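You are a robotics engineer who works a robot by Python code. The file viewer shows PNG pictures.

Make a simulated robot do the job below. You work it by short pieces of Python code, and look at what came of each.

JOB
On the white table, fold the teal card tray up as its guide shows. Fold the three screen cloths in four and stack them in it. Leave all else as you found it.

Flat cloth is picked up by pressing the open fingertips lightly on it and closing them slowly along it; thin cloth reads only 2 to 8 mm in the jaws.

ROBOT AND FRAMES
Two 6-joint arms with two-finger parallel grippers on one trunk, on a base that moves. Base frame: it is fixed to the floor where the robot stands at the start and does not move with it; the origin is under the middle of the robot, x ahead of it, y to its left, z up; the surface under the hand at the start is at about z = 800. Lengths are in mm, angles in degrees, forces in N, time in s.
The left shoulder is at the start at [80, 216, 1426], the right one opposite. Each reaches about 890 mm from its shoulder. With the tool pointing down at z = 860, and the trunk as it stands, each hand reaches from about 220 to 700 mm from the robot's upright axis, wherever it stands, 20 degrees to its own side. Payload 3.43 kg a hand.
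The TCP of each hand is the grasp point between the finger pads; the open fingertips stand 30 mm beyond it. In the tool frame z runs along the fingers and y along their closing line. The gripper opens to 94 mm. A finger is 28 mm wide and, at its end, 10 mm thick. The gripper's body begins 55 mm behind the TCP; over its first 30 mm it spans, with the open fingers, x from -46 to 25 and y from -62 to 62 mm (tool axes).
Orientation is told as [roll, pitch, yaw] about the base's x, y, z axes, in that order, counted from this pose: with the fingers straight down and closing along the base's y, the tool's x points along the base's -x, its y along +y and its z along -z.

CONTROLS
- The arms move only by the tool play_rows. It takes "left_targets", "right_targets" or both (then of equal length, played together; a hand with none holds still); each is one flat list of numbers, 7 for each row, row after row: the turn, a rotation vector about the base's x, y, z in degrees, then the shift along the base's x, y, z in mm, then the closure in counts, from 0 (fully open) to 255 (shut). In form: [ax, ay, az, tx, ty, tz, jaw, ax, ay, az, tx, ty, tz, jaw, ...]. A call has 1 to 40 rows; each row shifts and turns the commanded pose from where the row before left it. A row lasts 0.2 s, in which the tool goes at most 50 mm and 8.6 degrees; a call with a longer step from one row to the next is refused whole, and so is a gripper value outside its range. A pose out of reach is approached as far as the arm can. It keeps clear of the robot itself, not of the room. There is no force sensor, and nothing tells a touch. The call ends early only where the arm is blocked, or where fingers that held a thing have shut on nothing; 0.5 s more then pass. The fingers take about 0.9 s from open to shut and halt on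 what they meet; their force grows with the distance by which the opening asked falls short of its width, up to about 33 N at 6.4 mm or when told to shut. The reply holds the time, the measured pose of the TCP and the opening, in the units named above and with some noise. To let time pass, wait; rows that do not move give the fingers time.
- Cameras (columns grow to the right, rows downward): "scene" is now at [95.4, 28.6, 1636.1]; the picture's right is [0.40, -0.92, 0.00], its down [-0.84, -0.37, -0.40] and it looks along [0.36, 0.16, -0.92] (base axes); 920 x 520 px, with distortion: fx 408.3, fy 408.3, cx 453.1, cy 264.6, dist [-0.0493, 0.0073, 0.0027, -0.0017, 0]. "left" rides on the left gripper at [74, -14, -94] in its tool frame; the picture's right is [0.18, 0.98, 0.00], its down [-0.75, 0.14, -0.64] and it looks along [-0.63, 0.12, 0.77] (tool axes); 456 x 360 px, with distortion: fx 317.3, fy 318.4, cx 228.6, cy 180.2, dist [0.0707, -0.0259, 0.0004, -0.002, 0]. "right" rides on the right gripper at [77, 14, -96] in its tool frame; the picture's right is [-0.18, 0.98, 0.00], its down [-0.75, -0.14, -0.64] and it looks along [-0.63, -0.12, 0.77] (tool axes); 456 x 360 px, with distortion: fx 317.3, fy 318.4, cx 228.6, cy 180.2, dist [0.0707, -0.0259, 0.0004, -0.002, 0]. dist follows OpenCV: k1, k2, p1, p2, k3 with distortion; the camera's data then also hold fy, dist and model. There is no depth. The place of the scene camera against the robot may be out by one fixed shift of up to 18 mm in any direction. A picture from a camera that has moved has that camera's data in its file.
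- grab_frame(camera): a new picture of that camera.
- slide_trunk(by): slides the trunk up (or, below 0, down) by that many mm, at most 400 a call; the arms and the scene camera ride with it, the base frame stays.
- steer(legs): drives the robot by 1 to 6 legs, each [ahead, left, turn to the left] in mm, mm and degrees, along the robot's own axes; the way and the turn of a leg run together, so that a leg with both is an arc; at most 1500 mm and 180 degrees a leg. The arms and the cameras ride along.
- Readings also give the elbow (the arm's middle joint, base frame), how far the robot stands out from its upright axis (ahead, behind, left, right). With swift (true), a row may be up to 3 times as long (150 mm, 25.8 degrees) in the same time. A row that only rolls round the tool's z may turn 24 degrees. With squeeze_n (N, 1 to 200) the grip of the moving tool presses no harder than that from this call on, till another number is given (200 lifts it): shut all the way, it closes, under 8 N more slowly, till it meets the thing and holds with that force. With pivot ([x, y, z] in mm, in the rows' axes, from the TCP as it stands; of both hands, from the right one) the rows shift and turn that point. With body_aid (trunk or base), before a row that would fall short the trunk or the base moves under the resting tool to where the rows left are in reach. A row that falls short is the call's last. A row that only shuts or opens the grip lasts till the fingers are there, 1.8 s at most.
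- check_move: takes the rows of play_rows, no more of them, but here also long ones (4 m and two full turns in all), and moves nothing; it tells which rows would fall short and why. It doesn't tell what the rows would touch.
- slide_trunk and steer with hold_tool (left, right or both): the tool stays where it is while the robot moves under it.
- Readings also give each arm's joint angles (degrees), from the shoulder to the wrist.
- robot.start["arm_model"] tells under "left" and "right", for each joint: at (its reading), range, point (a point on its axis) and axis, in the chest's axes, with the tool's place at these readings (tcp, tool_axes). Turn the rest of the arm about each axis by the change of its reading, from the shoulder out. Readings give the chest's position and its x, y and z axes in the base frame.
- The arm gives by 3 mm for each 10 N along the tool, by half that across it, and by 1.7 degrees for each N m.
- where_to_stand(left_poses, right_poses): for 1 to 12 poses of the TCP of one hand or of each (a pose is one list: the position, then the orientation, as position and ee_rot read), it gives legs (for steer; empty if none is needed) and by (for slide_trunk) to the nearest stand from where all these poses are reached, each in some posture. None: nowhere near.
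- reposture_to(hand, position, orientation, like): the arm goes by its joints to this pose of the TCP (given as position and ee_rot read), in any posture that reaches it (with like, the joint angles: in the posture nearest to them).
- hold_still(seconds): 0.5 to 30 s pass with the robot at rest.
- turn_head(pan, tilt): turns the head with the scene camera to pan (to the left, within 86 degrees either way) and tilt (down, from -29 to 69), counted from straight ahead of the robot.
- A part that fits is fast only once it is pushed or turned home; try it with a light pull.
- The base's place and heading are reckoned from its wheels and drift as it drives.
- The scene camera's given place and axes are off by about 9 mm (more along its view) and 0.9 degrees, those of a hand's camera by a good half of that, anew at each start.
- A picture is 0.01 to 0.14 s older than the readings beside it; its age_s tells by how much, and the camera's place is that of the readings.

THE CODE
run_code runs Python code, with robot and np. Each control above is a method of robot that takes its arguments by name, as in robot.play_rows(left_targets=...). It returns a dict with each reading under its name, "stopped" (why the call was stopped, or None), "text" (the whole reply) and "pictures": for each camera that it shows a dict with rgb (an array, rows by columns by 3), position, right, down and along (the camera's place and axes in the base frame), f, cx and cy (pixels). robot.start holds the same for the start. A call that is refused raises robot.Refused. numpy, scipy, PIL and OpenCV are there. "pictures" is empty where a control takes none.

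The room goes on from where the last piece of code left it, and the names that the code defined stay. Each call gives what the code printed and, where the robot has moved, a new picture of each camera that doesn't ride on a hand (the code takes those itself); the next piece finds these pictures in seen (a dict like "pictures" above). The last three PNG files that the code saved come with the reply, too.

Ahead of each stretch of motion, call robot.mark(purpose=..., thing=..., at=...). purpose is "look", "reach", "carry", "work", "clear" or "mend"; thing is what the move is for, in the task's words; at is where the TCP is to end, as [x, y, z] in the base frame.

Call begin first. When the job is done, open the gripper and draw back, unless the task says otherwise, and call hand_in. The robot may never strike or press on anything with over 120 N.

Request:
begin()

```text
The code runs in /workdir/runs/start0.
time: 0.0
left_position: [430.8, 470.7, 948.0]
left_ee_rot: [0.0, 0.0, 0.0]
left_width: 94.0
left_joint angles: [36.0, 13.7, 0.0, 95.7, 0.0, -109.4, -36.0]
left_elbow: [179.0, 287.0, 1083.0]
right_position: [460.4, 19.8, 911.3]
right_ee_rot: [0.0, 0.0, 0.0]
right_width: 94.0
right_joint angles: [-31.8, 14.9, 0.0, 87.4, 0.0, -102.3, 31.8]
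right_elbow: [190.0, -148.0, 1085.0]
trunk travel left (down, up): [-757.0, 83.0]
robot x, y, heading: [-2.7, 2.4, -0.2]
stands out: [510.0, 330.0, 530.0, 310.0]
chest position: [0.3, 0.1, 1425.9]
chest axes: [[1.0, 0.0, -0.0002], [0.0, 1.0, -0.0001], [0.0002, 0.0001, 1.0]]
head pan, tilt: [23.6, 66.6]
at 0 s; pictures: scene
```

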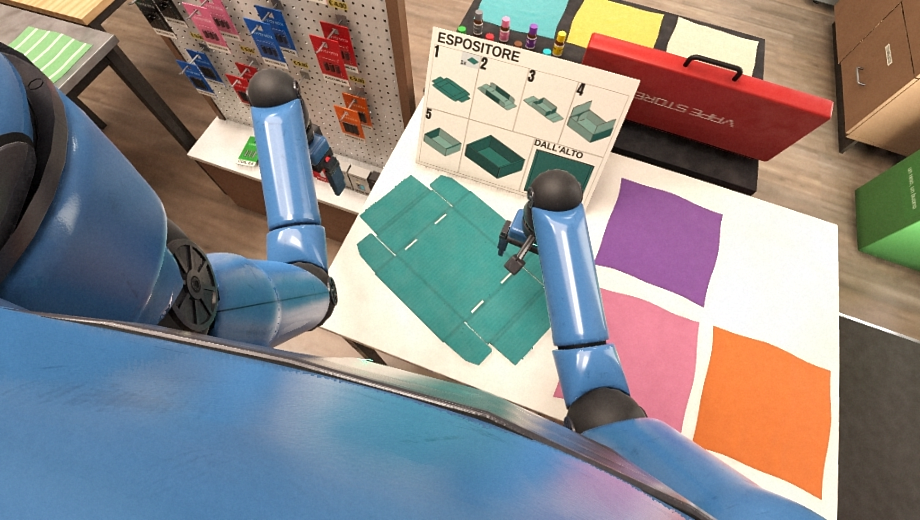

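```python
import numpy as np, cv2
from PIL import Image
print(robot.start.keys())
print(robot.start['arm_model'])
s=robot.start['pictures']['scene']
print({k:v for k,v in s.items() if k!='rgb'})
im=Image.fromarray(s['rgb'])
im.crop((400,10,660,220)).resize((1300,1050),Image.LANCZOS).save('guide.png')
r=robot.grab_frame(camera='right'); Image.fromarray(r['pictures']['right']['rgb']).resize((912,720),Image.LANCZOS).save('r.png')
print(r['text'])
l=robot.grab_frame(camera='left'); Image.fromarray(l['pictures']['left']['rgb']).resize((912,720),Image.LANCZOS).save('l.png')
```

```text
dict_keys(['stopped', 'text', 'time', 'left_position', 'left_ee_rot', 'left_width', 'left_joint angles', 'left_elbow', 'right_position', 'right_ee_rot', 'right_width', 'right_joint angles', 'right_elbow', 'trunk travel left (down, up)', 'robot x, y, heading', 'stands out', 'chest position', 'chest axes', 'head pan, tilt', 'pictures', 'arm_model'])
{'left': {'at': [36.01, 13.7, 0.0, 95.72, -0.01, -109.44, -36.02], 'range': [[-107.0, 107.0], [-66.0, 124.0], [0.0, 0.0], [2.0, 147.0], [-164.0, 164.0], [-115.0, 115.0], [-172.0, 172.0]], 'point': [[79.7, 215.5, 102.1], [79.7, 215.5, 0.2], [100.6, 230.6, -105.4], [178.3, 287.1, -343.1], [265.8, 350.7, -344.2], [430.5, 470.5, -272.3], [430.5, 470.5, -342.3]], 'axis': [[-0.0002, -0.0001, 1.0], [0.588, -0.8089, 0.0], [0.0, 0.0, 0.0], [0.588, -0.8089, 0.0], [-0.7628, -0.5545, -0.3327], [0.588, -0.8088, -0.0001], [0.0002, -0.0001, 1.0]], 'slides': [False, False, False, False, False, False, False], 'tcp': [430.4, 470.5, -477.3], 'tool_axes': [[-1.0, 0.0, 0.0002], [0.0, 1.0, 0.0001], [-0.0002, 0.0001, -1.0]]}, 'right': {'at': [-31.78, 14.9, 0.0, 87.37, -0.03, -102.26, 31.76], 'range': [[-107.0, 107.0], [-66.0, 124.0], [0.0, 0.0], [2.0, 147.0], [-164.0, 164.0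], [-115.0, 115.0], [-172.0, 172.0]], 'point': [[79.7, -215.8, 102.1], [79.7, -215.8, 0.2], [103.5, -201.0, -104.9], [189.4, -147.8, -340.5], [280.5, -91.4, -355.1], [459.9, 19.7, -309.1], [459.9, 19.7, -379.1]], 'axis': [[0.0002, 0.0001, -1.0], [0.5266, -0.8501, 0.0], [0.0, 0.0, 0.0], [0.5266, -0.8501, 0.0], [0.8307, 0.5146, 0.2127], [0.5265, -0.8502, 0.0005], [0.0006, -0.0003, -1.0]], 'slides': [False, False, False, False, False, False, False], 'tcp': [460.0, 19.7, -514.1], 'tool_axes': [[-1.0, -0.0001, -0.0006], [-0.0001, 1.0, -0.0003], [0.0006, -0.0003, -1.0]]}}
{'position': array([  95.4,   28.6, 1636.1]), 'right': array([ 0.3997, -0.9166,  0.    ]), 'down': array([-0.8411, -0.3668, -0.3976]), 'along': array([ 0.3644,  0.1589, -0.9176]), 'f': 408.3, 'cx': 453.1, 'cy': 264.6, 'fy': 408.3, 'dist': array([-0.0493,  0.0073,  0.0027, -0.0017,  0.    ]), 'model': 'radial', 'age_s': 0.046}
taken
at 0 s; pictures: guide.png, r.png, l.png
```

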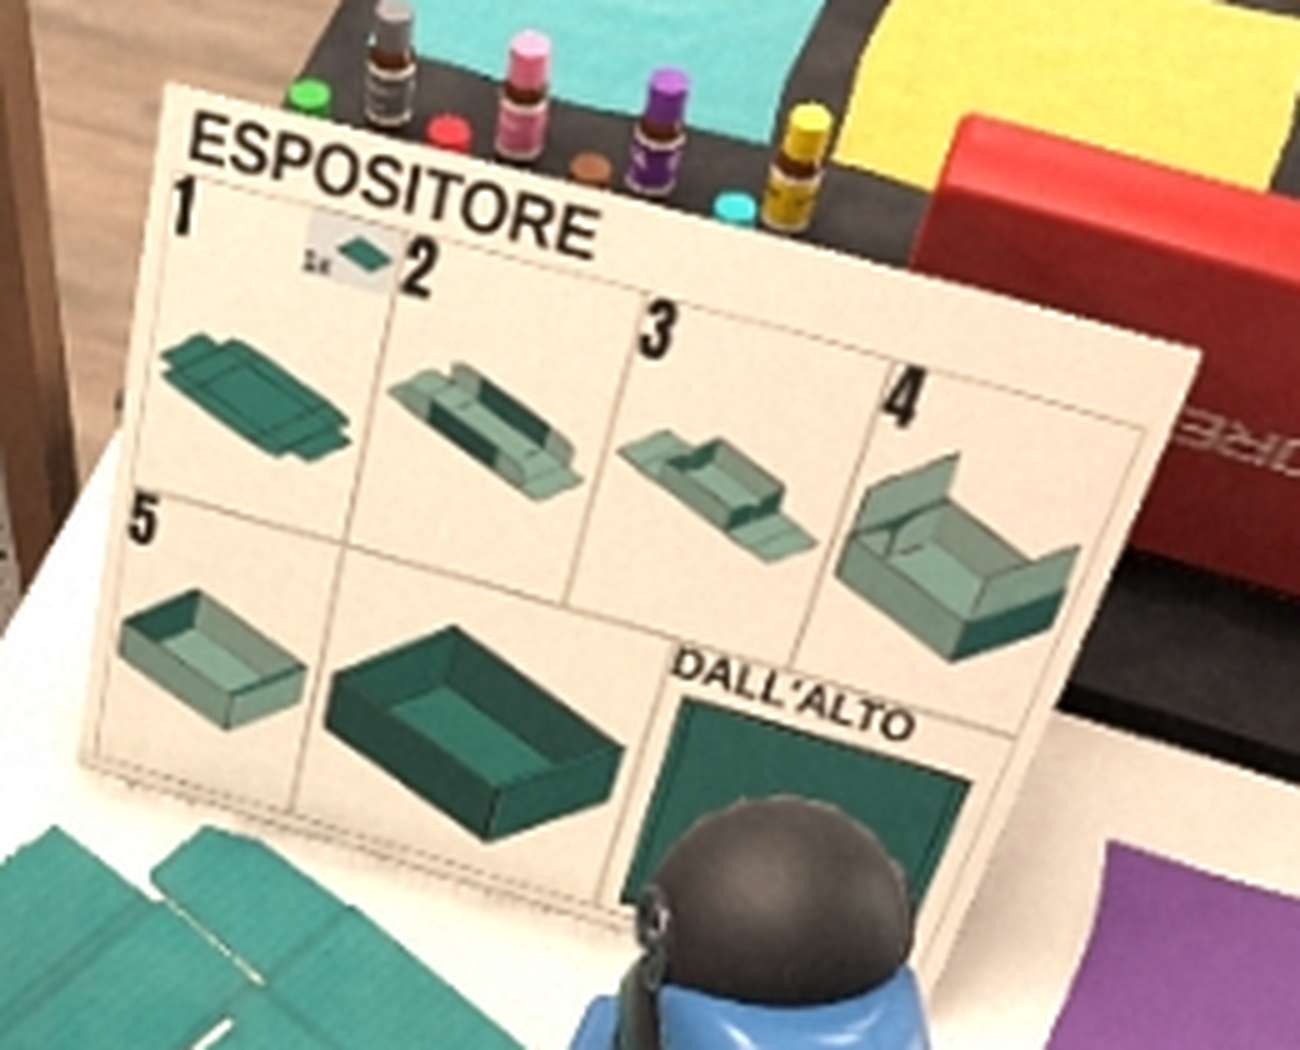

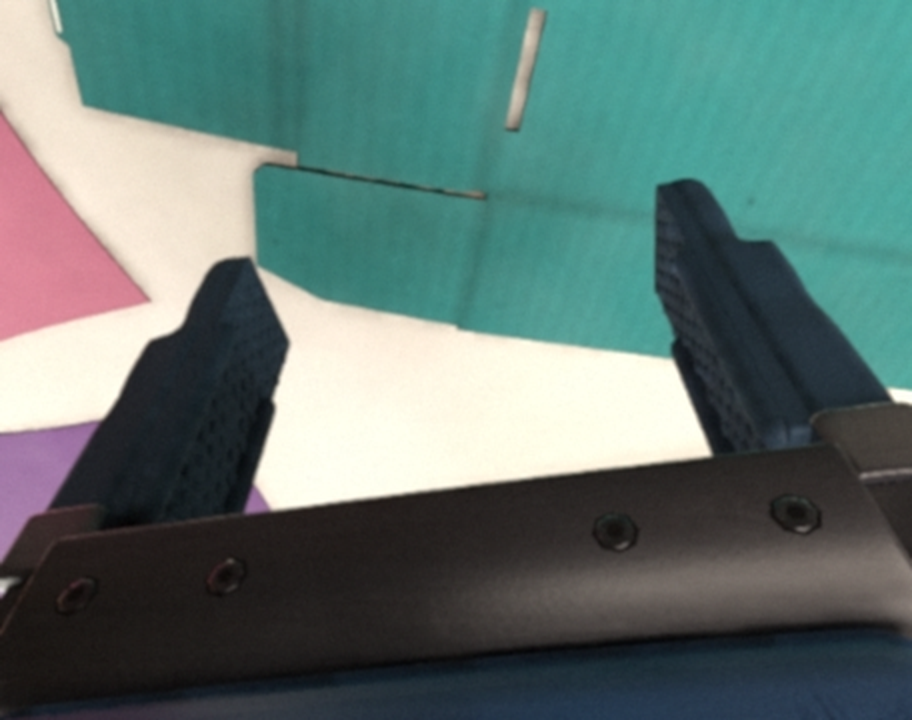

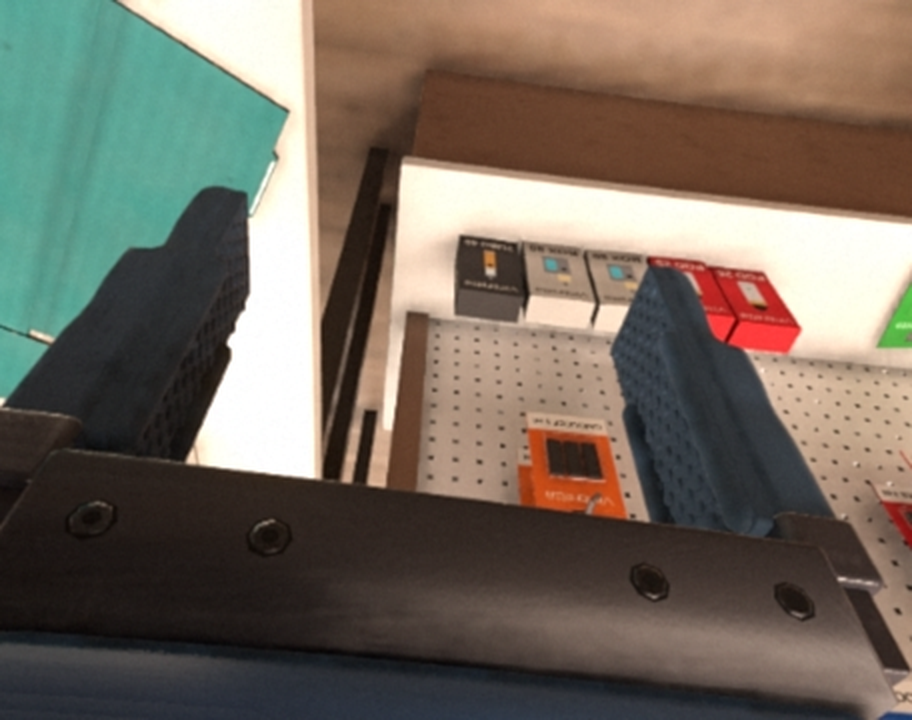

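```python
from scipy.spatial.transform import Rotation as Rot
def camR(p): return np.stack([p['right'],p['down'],p['along']],0)
def camK(p): return np.array([[p['f'],0,p['cx']],[0,p.get('fy',p['f']),p['cy']],[0,0,1.]])
def proj(p,P):
    P=np.atleast_2d(np.array(P,float))
    X=(P-np.array(p['position']))@camR(p).T
    x=X[:,0]/X[:,2]; y=X[:,1]/X[:,2]
    k1,k2,p1,p2,k3=p['dist']
    r2=x*x+y*y; g=1+k1*r2+k2*r2*r2+k3*r2**3
    xd=x*g+2*p1*x*y+p2*(r2+2*x*x); yd=y*g+p1*(r2+2*y*y)+2*p2*x*y
    uv=np.stack([p['f']*xd+p['cx'],p.get('fy',p['f'])*yd+p['cy']],1)
    uv[(X[:,2]<=0)|(r2>3)]=-1e4
    return uv
def ray(p,uv):
    uv=np.array(uv,float).reshape(-1,1,2)
    n=cv2.undistortPointsIter(uv,camK(p),np.array(p['dist'],float),None,None,(cv2.TERM_CRITERIA_COUNT|cv2.TERM_CRITERIA_EPS,50,1e-9)).reshape(-1,2)
    d=np.c_[n,np.ones(len(n))]@camR(p)
    return d/np.linalg.norm(d,axis=1,keepdims=True)
def bp(p,uv,z=800):
    d=ray(p,uv); o=np.array(p['position'])
    return o+d*((z-o[2])/d[:,2])[:,None]
def ortho(p,xr,yr,z=800,s=2,grid=50,name=None):
    # image: up = +x, right = -y
    xs=np.arange(xr[1],xr[0],-1/s); ys=np.arange(yr[1],yr[0],-1/s)
    X,Y=np.meshgrid(xs,ys,indexing='ij')
    uv=proj(p,np.c_[X.ravel(),Y.ravel(),np.full(X.size,z)]).reshape(X.shape+(2,)).astype(np.float32)
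    o=cv2.remap(p['rgb'],uv[...,0],uv[...,1],cv2.INTER_CUBIC)
    if grid:
        o2=o.copy()
        for x in range(int(np.ceil(xr[0]/grid))*grid,xr[1],grid):
            r=int(round((xr[1]-x)*s)); cv2.line(o2,(0,r),(o.shape[1],r),(0,0,0),1); cv2.putText(o,str(x),(2,r-2),0,0.45,(255,0,0),1);cv2.putText(o2,str(x),(2,r-2),0,0.45,(255,0,0),1)
        for y in range(int(np.ceil(yr[0]/grid))*grid,yr[1],grid):
            c=int(round((yr[1]-y)*s)); cv2.line(o2,(c,0),(c,o.shape[0]),(0,0,0),1); cv2.putText(o,str(y),(c+2,12),0,0.45,(255,0,0),1);cv2.putText(o2,str(y),(c+2,12),0,0.45,(255,0,0),1)
        o=cv2.addWeighted(o,0.75,o2,0.25,0)
    if name: Image.fromarray(o).save(name)
    return o
S0=robot.start['pictures']['scene']
ortho(S0,(100,900),(-750,500),s=1.2,name='o.png')
ortho(S0,(180,650),(-130,420),s=2.5,name='o2.png')
Image.fromarray(S0['rgb']).crop((330,150,610,380)).resize((1400,1150),Image.LANCZOS).save('c.png')
R0=r['pictures']['right']; L0=l['pictures']['left']
```

```text
at 0 s; pictures: o.png, o2.png, c.png
```

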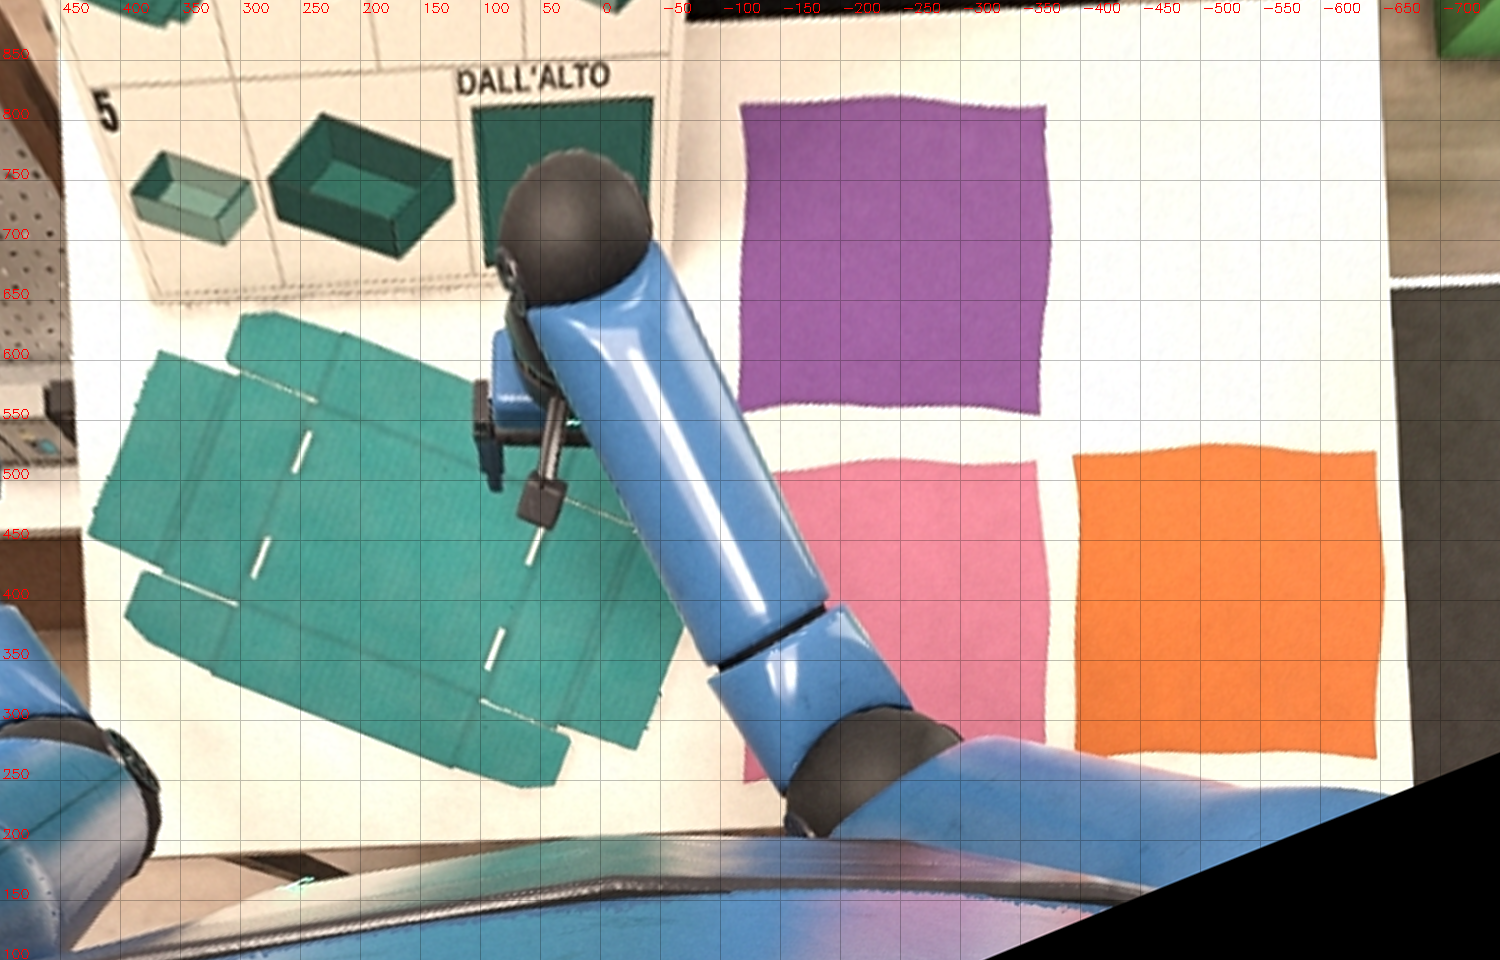

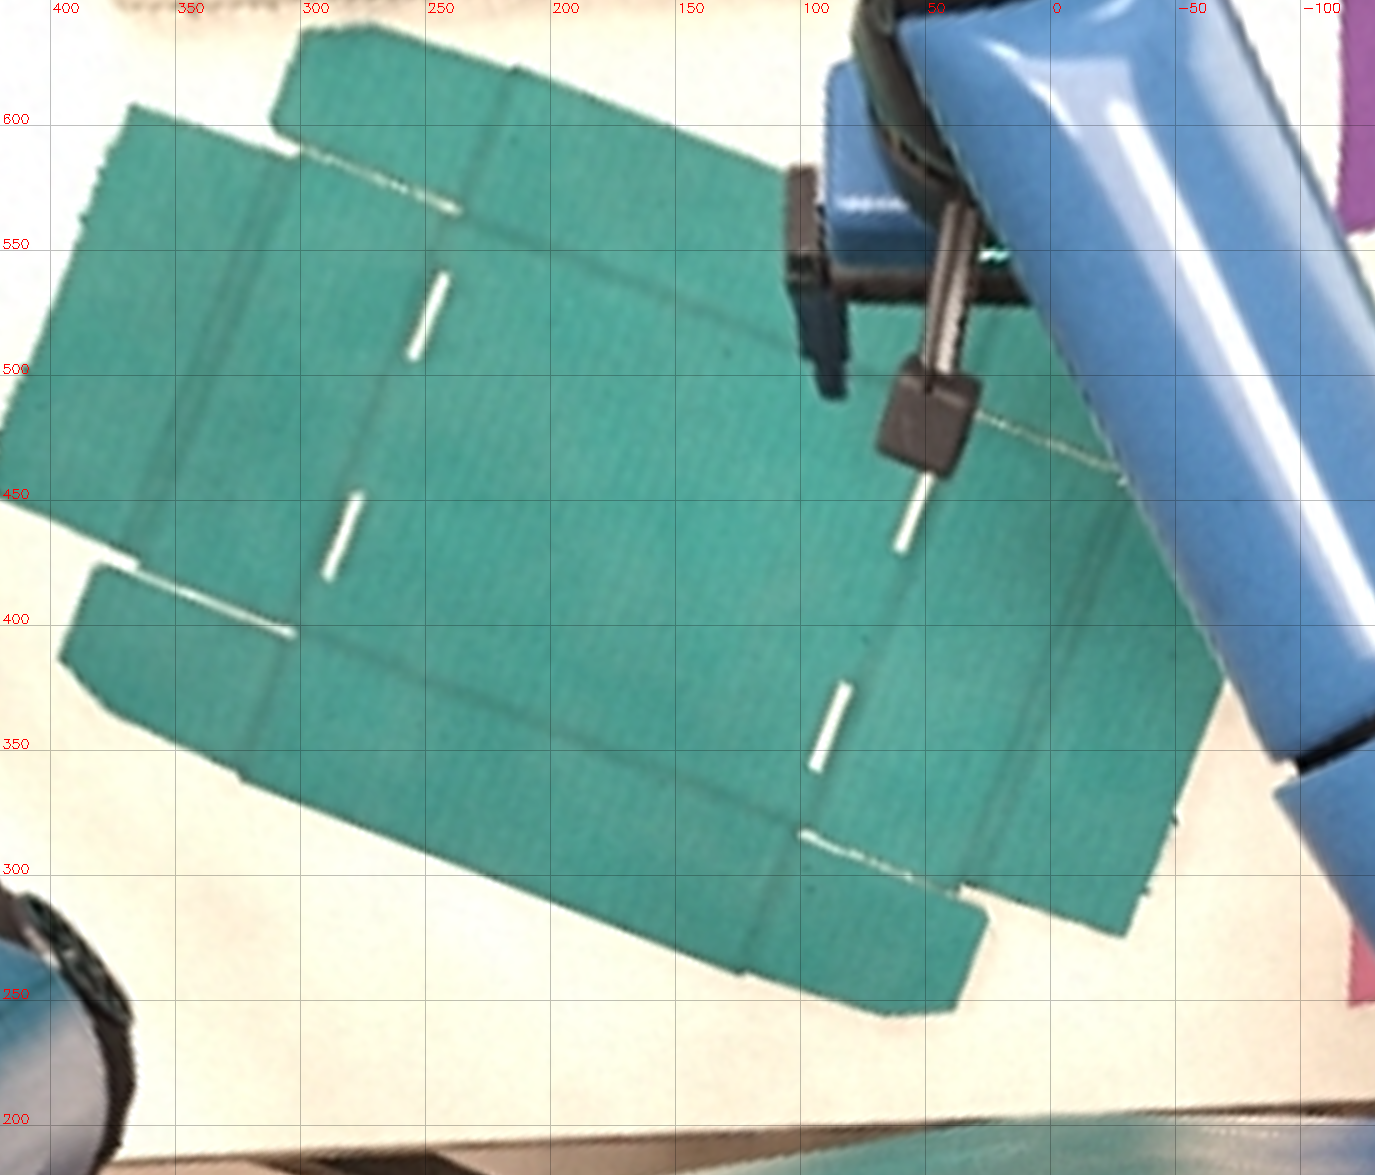

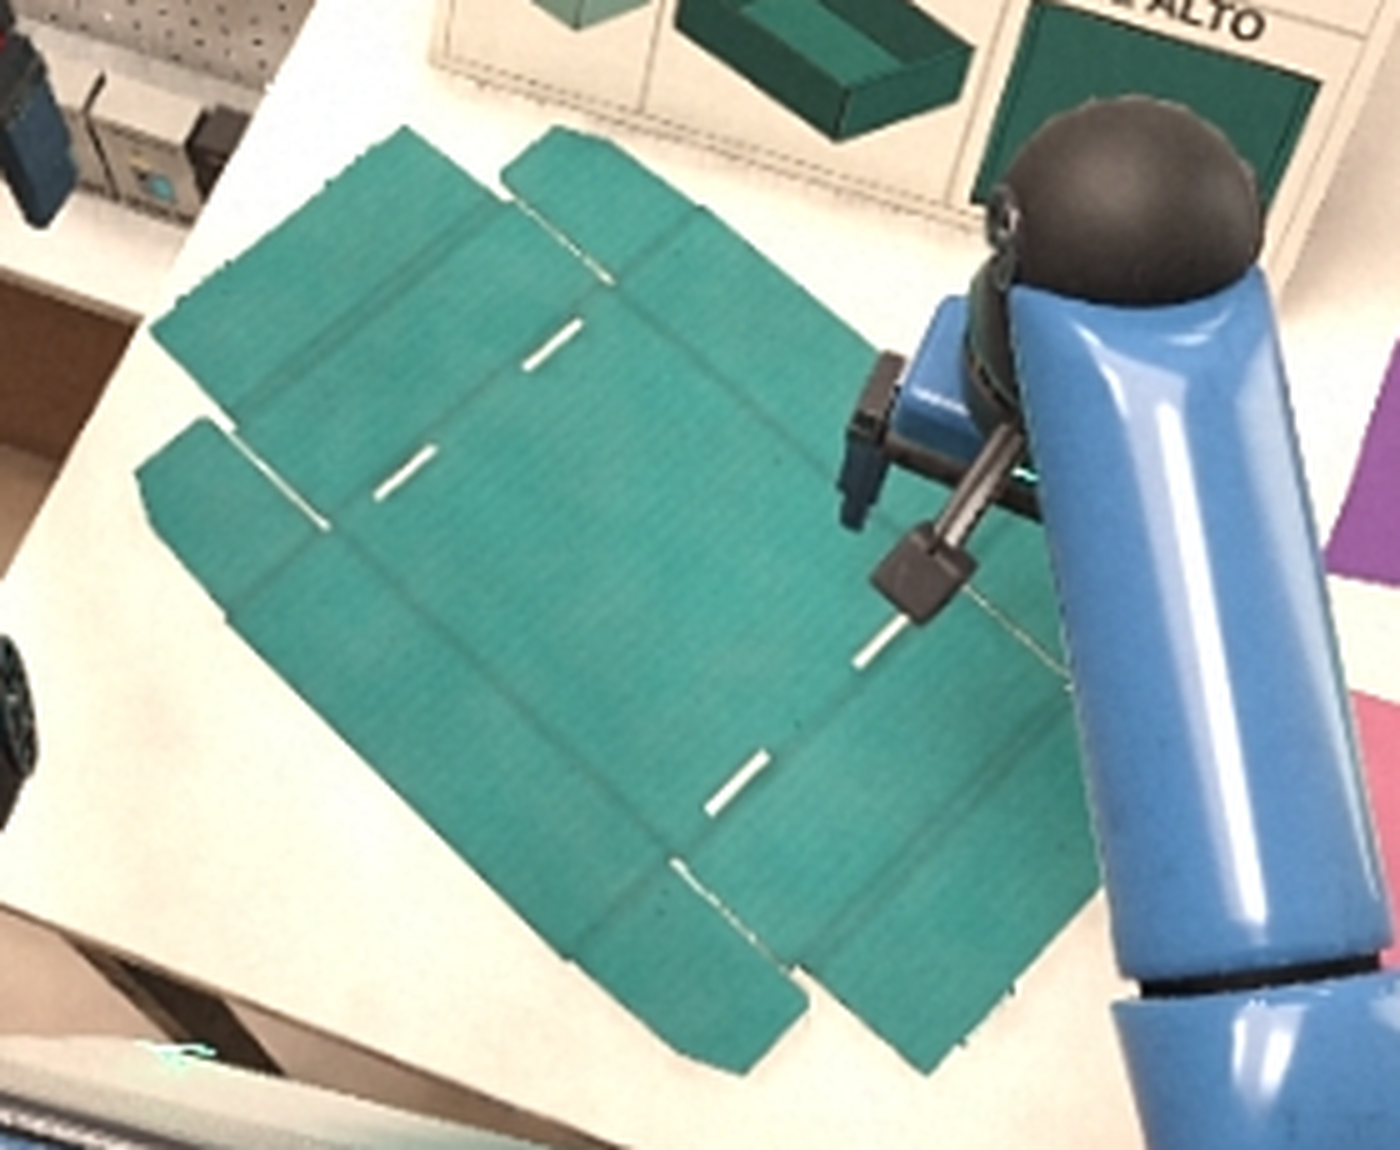

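```python
ortho(R0,(330,620),(-130,200),s=4,name='o.png',grid=25)
ortho(L0,(380,660),(250,500),s=4,name='o2.png',grid=25)
print({k:v for k,v in R0.items() if k!='rgb'});print({k:v for k,v in L0.items() if k!='rgb'})
a=Image.fromarray(L0['rgb']).crop((0,0,180,200)).resize((900,1000),Image.LANCZOS)
b=Image.fromarray(R0['rgb']).crop((0,0,280,200)).resize((1400,1000),Image.LANCZOS)
c=Image.new('RGB',(2300,1000)); c.paste(a,(0,0)); c.paste(b,(900,0)); c.save('c.png')
```

```text
{'position': array([ 384.4,   34. , 1007.8]), 'right': array([ 1.822e-01,  9.832e-01, -3.000e-04]), 'down': array([ 0.7537, -0.1393,  0.6422]), 'along': array([ 0.6315, -0.1173, -0.7665]), 'f': 317.3, 'cx': 228.6, 'cy': 180.2, 'fy': 318.4, 'dist': array([ 0.0707, -0.0259,  0.0004, -0.002 ,  0.    ]), 'model': 'radial', 'age_s': 0.025}
{'position': array([ 355.4,  455.8, 1042.7]), 'right': array([-1.857e-01,  9.826e-01,  1.000e-04]), 'down': array([0.7539, 0.1424, 0.6414]), 'along': array([ 0.6303,  0.1192, -0.7672]), 'f': 317.3, 'cx': 228.6, 'cy': 180.2, 'fy': 318.4, 'dist': array([ 0.0707, -0.0259,  0.0004, -0.002 ,  0.    ]), 'model': 'radial', 'age_s': 0.039}
at 0 s; pictures: o.png, o2.png
```

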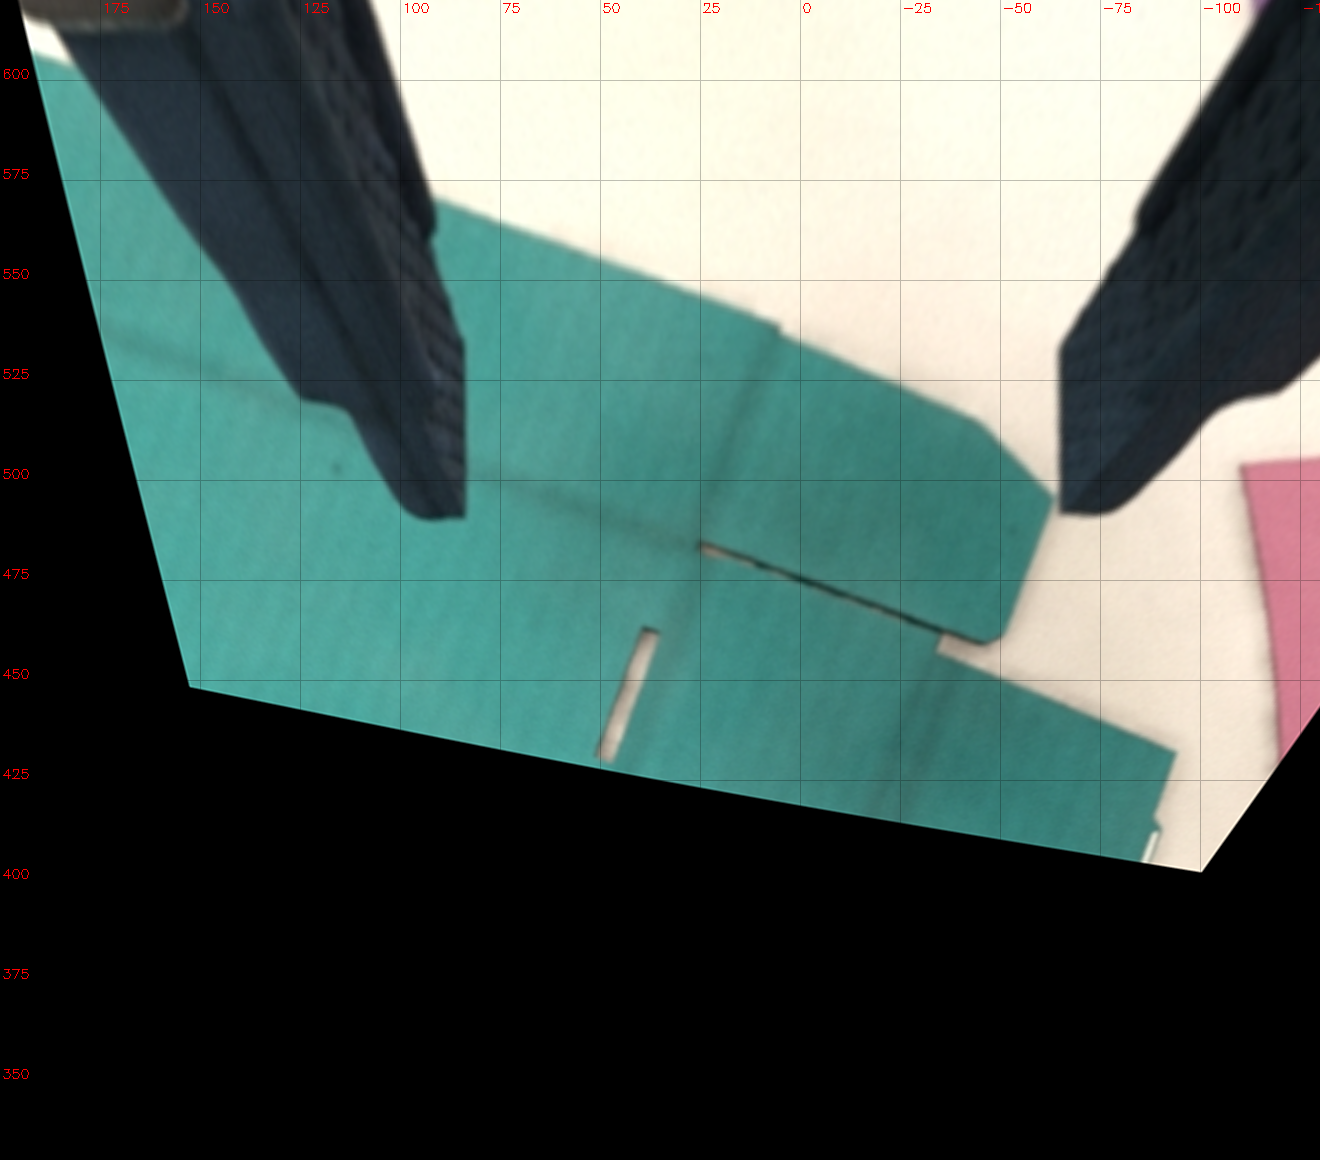

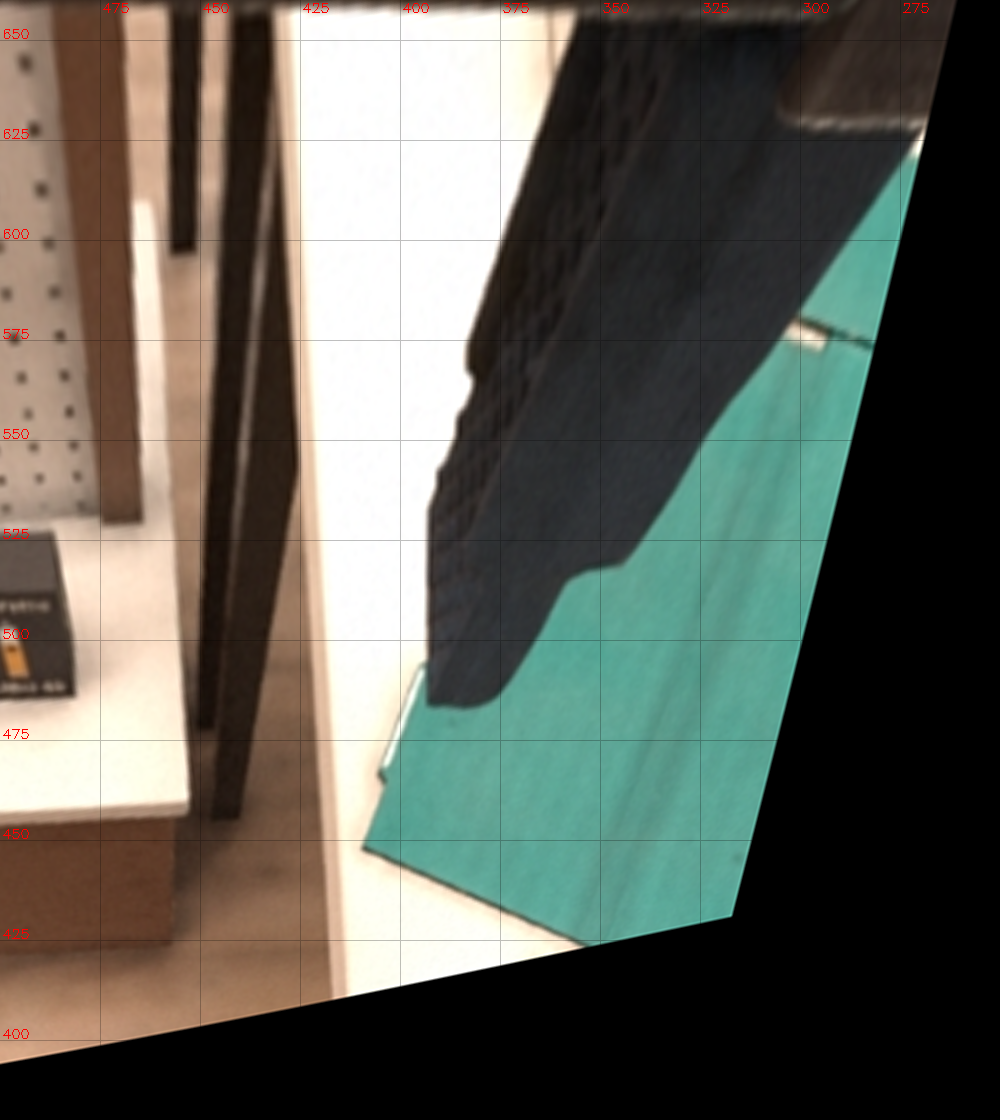

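```python
import time
from scipy.spatial.transform import Slerp
RREF=np.diag([-1.,1,-1])
def E2R(e): return Rot.from_euler('xyz',e,degrees=True).as_matrix()@RREF
def R2E(R): return Rot.from_matrix(R@RREF).as_euler('xyz',degrees=True)
def RV(axis,deg):
    a=np.array(axis,float); return Rot.from_rotvec(a/np.linalg.norm(a)*np.radians(deg)).as_matrix()
def W2J(w): return float(np.clip(255*(1-w/94.),0,255))
CMD={h:dict(p=np.array(robot.start[h+'_position'],float),R=E2R(robot.start[h+'_ee_rot']),w=94.) for h in('left','right')}
LAST=robot.start
def pose(p,R,w): return dict(p=np.array(p,float),R=np.array(R),w=float(w))
def ang(Ra,Rb): return np.degrees(Rot.from_matrix(Rb@Ra.T).magnitude())
def lerp(a,b,t):
    rv=Rot.from_matrix(b['R']@a['R'].T).as_rotvec()
    return pose(a['p']+(b['p']-a['p'])*t,Rot.from_rotvec(rv*t).as_matrix()@a['R'],a['w']+(b['w']-a['w'])*t)
def dense(way,rnd=25):
    # polyline with rounded corners
    out=[way[0]]
    def cost(a,b): return max(np.linalg.norm(b['p']-a['p']),ang(a['R'],b['R'])*5.5,1e-6)
    for i in range(1,len(way)):
        if i<len(way)-1 and rnd>0:
            a,b,c=way[i-1],way[i],way[i+1]
            r=b.get('r',rnd)
            s=lerp(b,a,min(.5,r/cost(a,b))); e=lerp(b,c,min(.5,r/cost(b,c)))
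            for t in np.linspace(0,1,9): out.append(lerp(lerp(s,b,t),lerp(b,e,t),t))
        else: out.append(way[i])
    cs=np.r_[0,np.cumsum([cost(out[i],out[i+1]) for i in range(len(out)-1)])]
    return out,cs
def nrows(h,way,step=40,rnd=25,start=None):
    out,cs=dense([start or CMD[h]]+list(way),rnd); return max(1,int(np.ceil(cs[-1]/step))+ (1 if cs[-1]>1.5*step else 0))
def path(h,way,step=40,n=None,rnd=25,start=None):
    out,cs=dense([start or CMD[h]]+list(way),rnd)
    if n is None: n=nrows(h,way,step,rnd,start)
    wts=np.ones(n)
    if n>=3: wts[0]=wts[-1]=0.5
    ss=np.cumsum(wts)/wts.sum()*cs[-1]
    res=[]
    for s in ss:
        i=min(max(np.searchsorted(cs,s)-1,0),len(out)-2)
        res.append(lerp(out[i],out[i+1],np.clip((s-cs[i])/(cs[i+1]-cs[i]),0,1)))
    return res
def rows(h,ps,start=None):
    c=start or CMD[h]; o=[]
    for q in ps:
        rv=np.degrees(Rot.from_matrix(q['R']@c['R'].T).as_rotvec())
        o+=[*map(float,rv),*map(float,q['p']-c['p']),float(round(W2J(q['w'])))]; c=q
    return o
def report(r):
    global LAST; LAST=r
    print('t',r['time'],'stopped:',r['stopped'])
    for h in('left','right'):
        p=np.array(r[h+'_position']); print(' ',h,p,r[h+'_ee_rot'],'w',r[h+'_width'],'err',np.round(p-CMD[h]['p'],1),'aerr %.1f'%ang(CMD[h]['R'],E2R(r[h+'_ee_rot'])))
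def play(L=None,R=None,**kw):
    n=max(len(L or []),len(R or []))
    if L: L=L+[L[-1]]*(n-len(L))
    if R: R=R+[R[-1]]*(n-len(R))
    for i in range(0,n,40):
        a={}
        if L: a['left_targets']=rows('left',L[i:i+40])
        if R: a['right_targets']=rows('right',R[i:i+40])
        r=robot.play_rows(**a,**kw)
        if L: CMD['left']=dict(L[i:i+40][-1])
        if R: CMD['right']=dict(R[i:i+40][-1])
        if r['stopped']: print(r['text']); break
    report(r); return r
def check(L=None,R=None):
    n=max(len(L or []),len(R or []))
    a={}
    if L: a['left_targets']=rows('left',L+[L[-1]]*(n-len(L)))
    if R: a['right_targets']=rows('right',R+[R[-1]]*(n-len(R)))
    r=robot.check_move(**a); print(r['text']); return r
def both(Lw,Rw,step=40,rnd=25):
    n=max(nrows('left',Lw,step,rnd),nrows('right',Rw,step,rnd))
    return path('left',Lw,n=n,rnd=rnd),path('right',Rw,n=n,rnd=rnd)
PICS=[('scene',S0),('left',L0),('right',R0)]
def grab(c):
    p=robot.grab_frame(camera=c)['pictures'][c]; PICS.append((c,p)); return p
def show(ps,name='v.png',s=2):
    ims=[cv2.resize(p['rgb'] if isinstance(p,dict) else p,None,fx=s,fy=s,interpolation=cv2.INTER_CUBIC) for p in ps]
    Image.fromarray(np.hstack(ims)).save(name)
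# tray frame
TC=np.array([438.,153,800]); TY=-21.
def axes():
    a=np.radians(TY); return np.array([-np.sin(a),np.cos(a),0]),np.array([np.cos(a),np.sin(a),0])
def T(u,v,z):
    U,V=axes(); return TC+u*U+v*V+np.array([0,0,z])
def Tinv(P):
    U,V=axes(); d=np.array(P)-TC; return np.stack([d@U,d@V,d[...,2]],-1)
U,V=axes()
Lh=pose(T(62,0,90),E2R([0,0,TY]),60)
Rh=pose(T(-72,113,85),E2R([0,0,TY+90]),94)
L,R=both([Lh],[Rh]); print(len(L)); check(L,R)
for v,tilt in [(105,0),(105,25),(60,25),(20,25),(20,0),(-20,0),(-105,0),(-105,-25),(-60,-25),(-20,-25)]:
    q=pose(T(-72,v,50),RV(U,tilt)@E2R([0,0,TY+90]),94)
    print(v,tilt,np.round(q['R'][:,2]@V,2)); check([Lh,pose(T(62,0,32),Lh['R'],60)],[Rh,q])
```

```text
11
every row is in reach
105 0 0.0
every row is in reach
105 25 -0.42
every row is in reach
60 25 -0.42
every row is in reach
20 25 -0.42
every row is in reach
20 0 0.0
every row is in reach
-20 0 0.0
every row is in reach
-105 0 0.0
every row is in reach
-105 -25 0.42
right hand would fall short: row 2 (row 2: the arm would meet the robot's body; short by 55.0 mm and 6.0 degrees; no clear posture reaches the last pose from here; it does with the base -71.0 mm ahead and 71.0 to the left; it does with the tool turned by [11.0, 28.0, 0.0] degrees about the base axes; with body_aid the robot looks for a place from which the rows are in reach)
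-60 -25 0.42
right hand would fall short: row 2 (row 2: the arm would meet the robot's body; short by 21.0 mm and 3.0 degrees; no clear posture reaches the last pose from here; it does with the base 0.0 mm ahead and 100.0 to the left; it does with the tool turned by [5.0, 14.0, 0.0] degrees about the base axes; with body_aid the robot looks for a place from which the rows are in reach)
-20 -25 0.42
every row is in reach
at 0 s; pictures: scene
```

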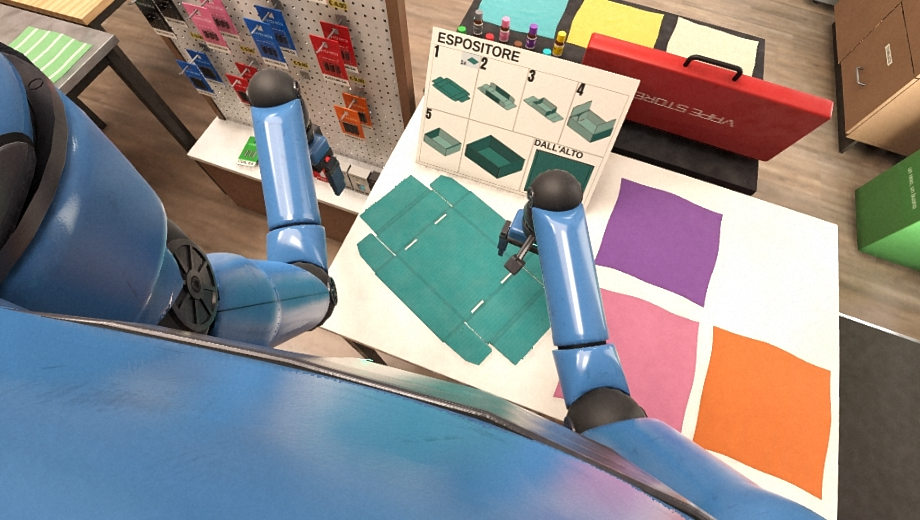

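```python
robot.mark(purpose='reach',thing='teal card tray',at=list(map(float,Rh['p'])))
play(L[:6],R[:6])
L1=grab('left');R1=grab('right');S1=grab('scene')
play(L[6:],R[6:])
L2=grab('left');R2=grab('right');S2=grab('scene')
show([L1,R1],'a.png');show([L2,R2],'b.png')
```

```text
t 1.9 stopped: None
  left [446.3 328.1 915.9] [-0.2, -0.1, -11.4] w 74.9 err [-0.7  0.3 -0.2] aerr 0.3
  right [491.8  33.9 897.2] [-0.1, -0.1, 38.0] w 94.0 err [-0.1  0.1  0.4] aerr 0.1
t 3.6 stopped: None
  left [459.9 210.6 889.6] [0.1, 0.0, -21.2] w 59.0 err [-0.3 -0.3 -0.4] aerr 0.2
  right [517.7  44.9 885.8] [0.0, 0.2, 69.2] w 94.0 err [ 0.  -0.4  0.8] aerr 0.3
at 4 s; pictures: scene, a.png, b.png
```

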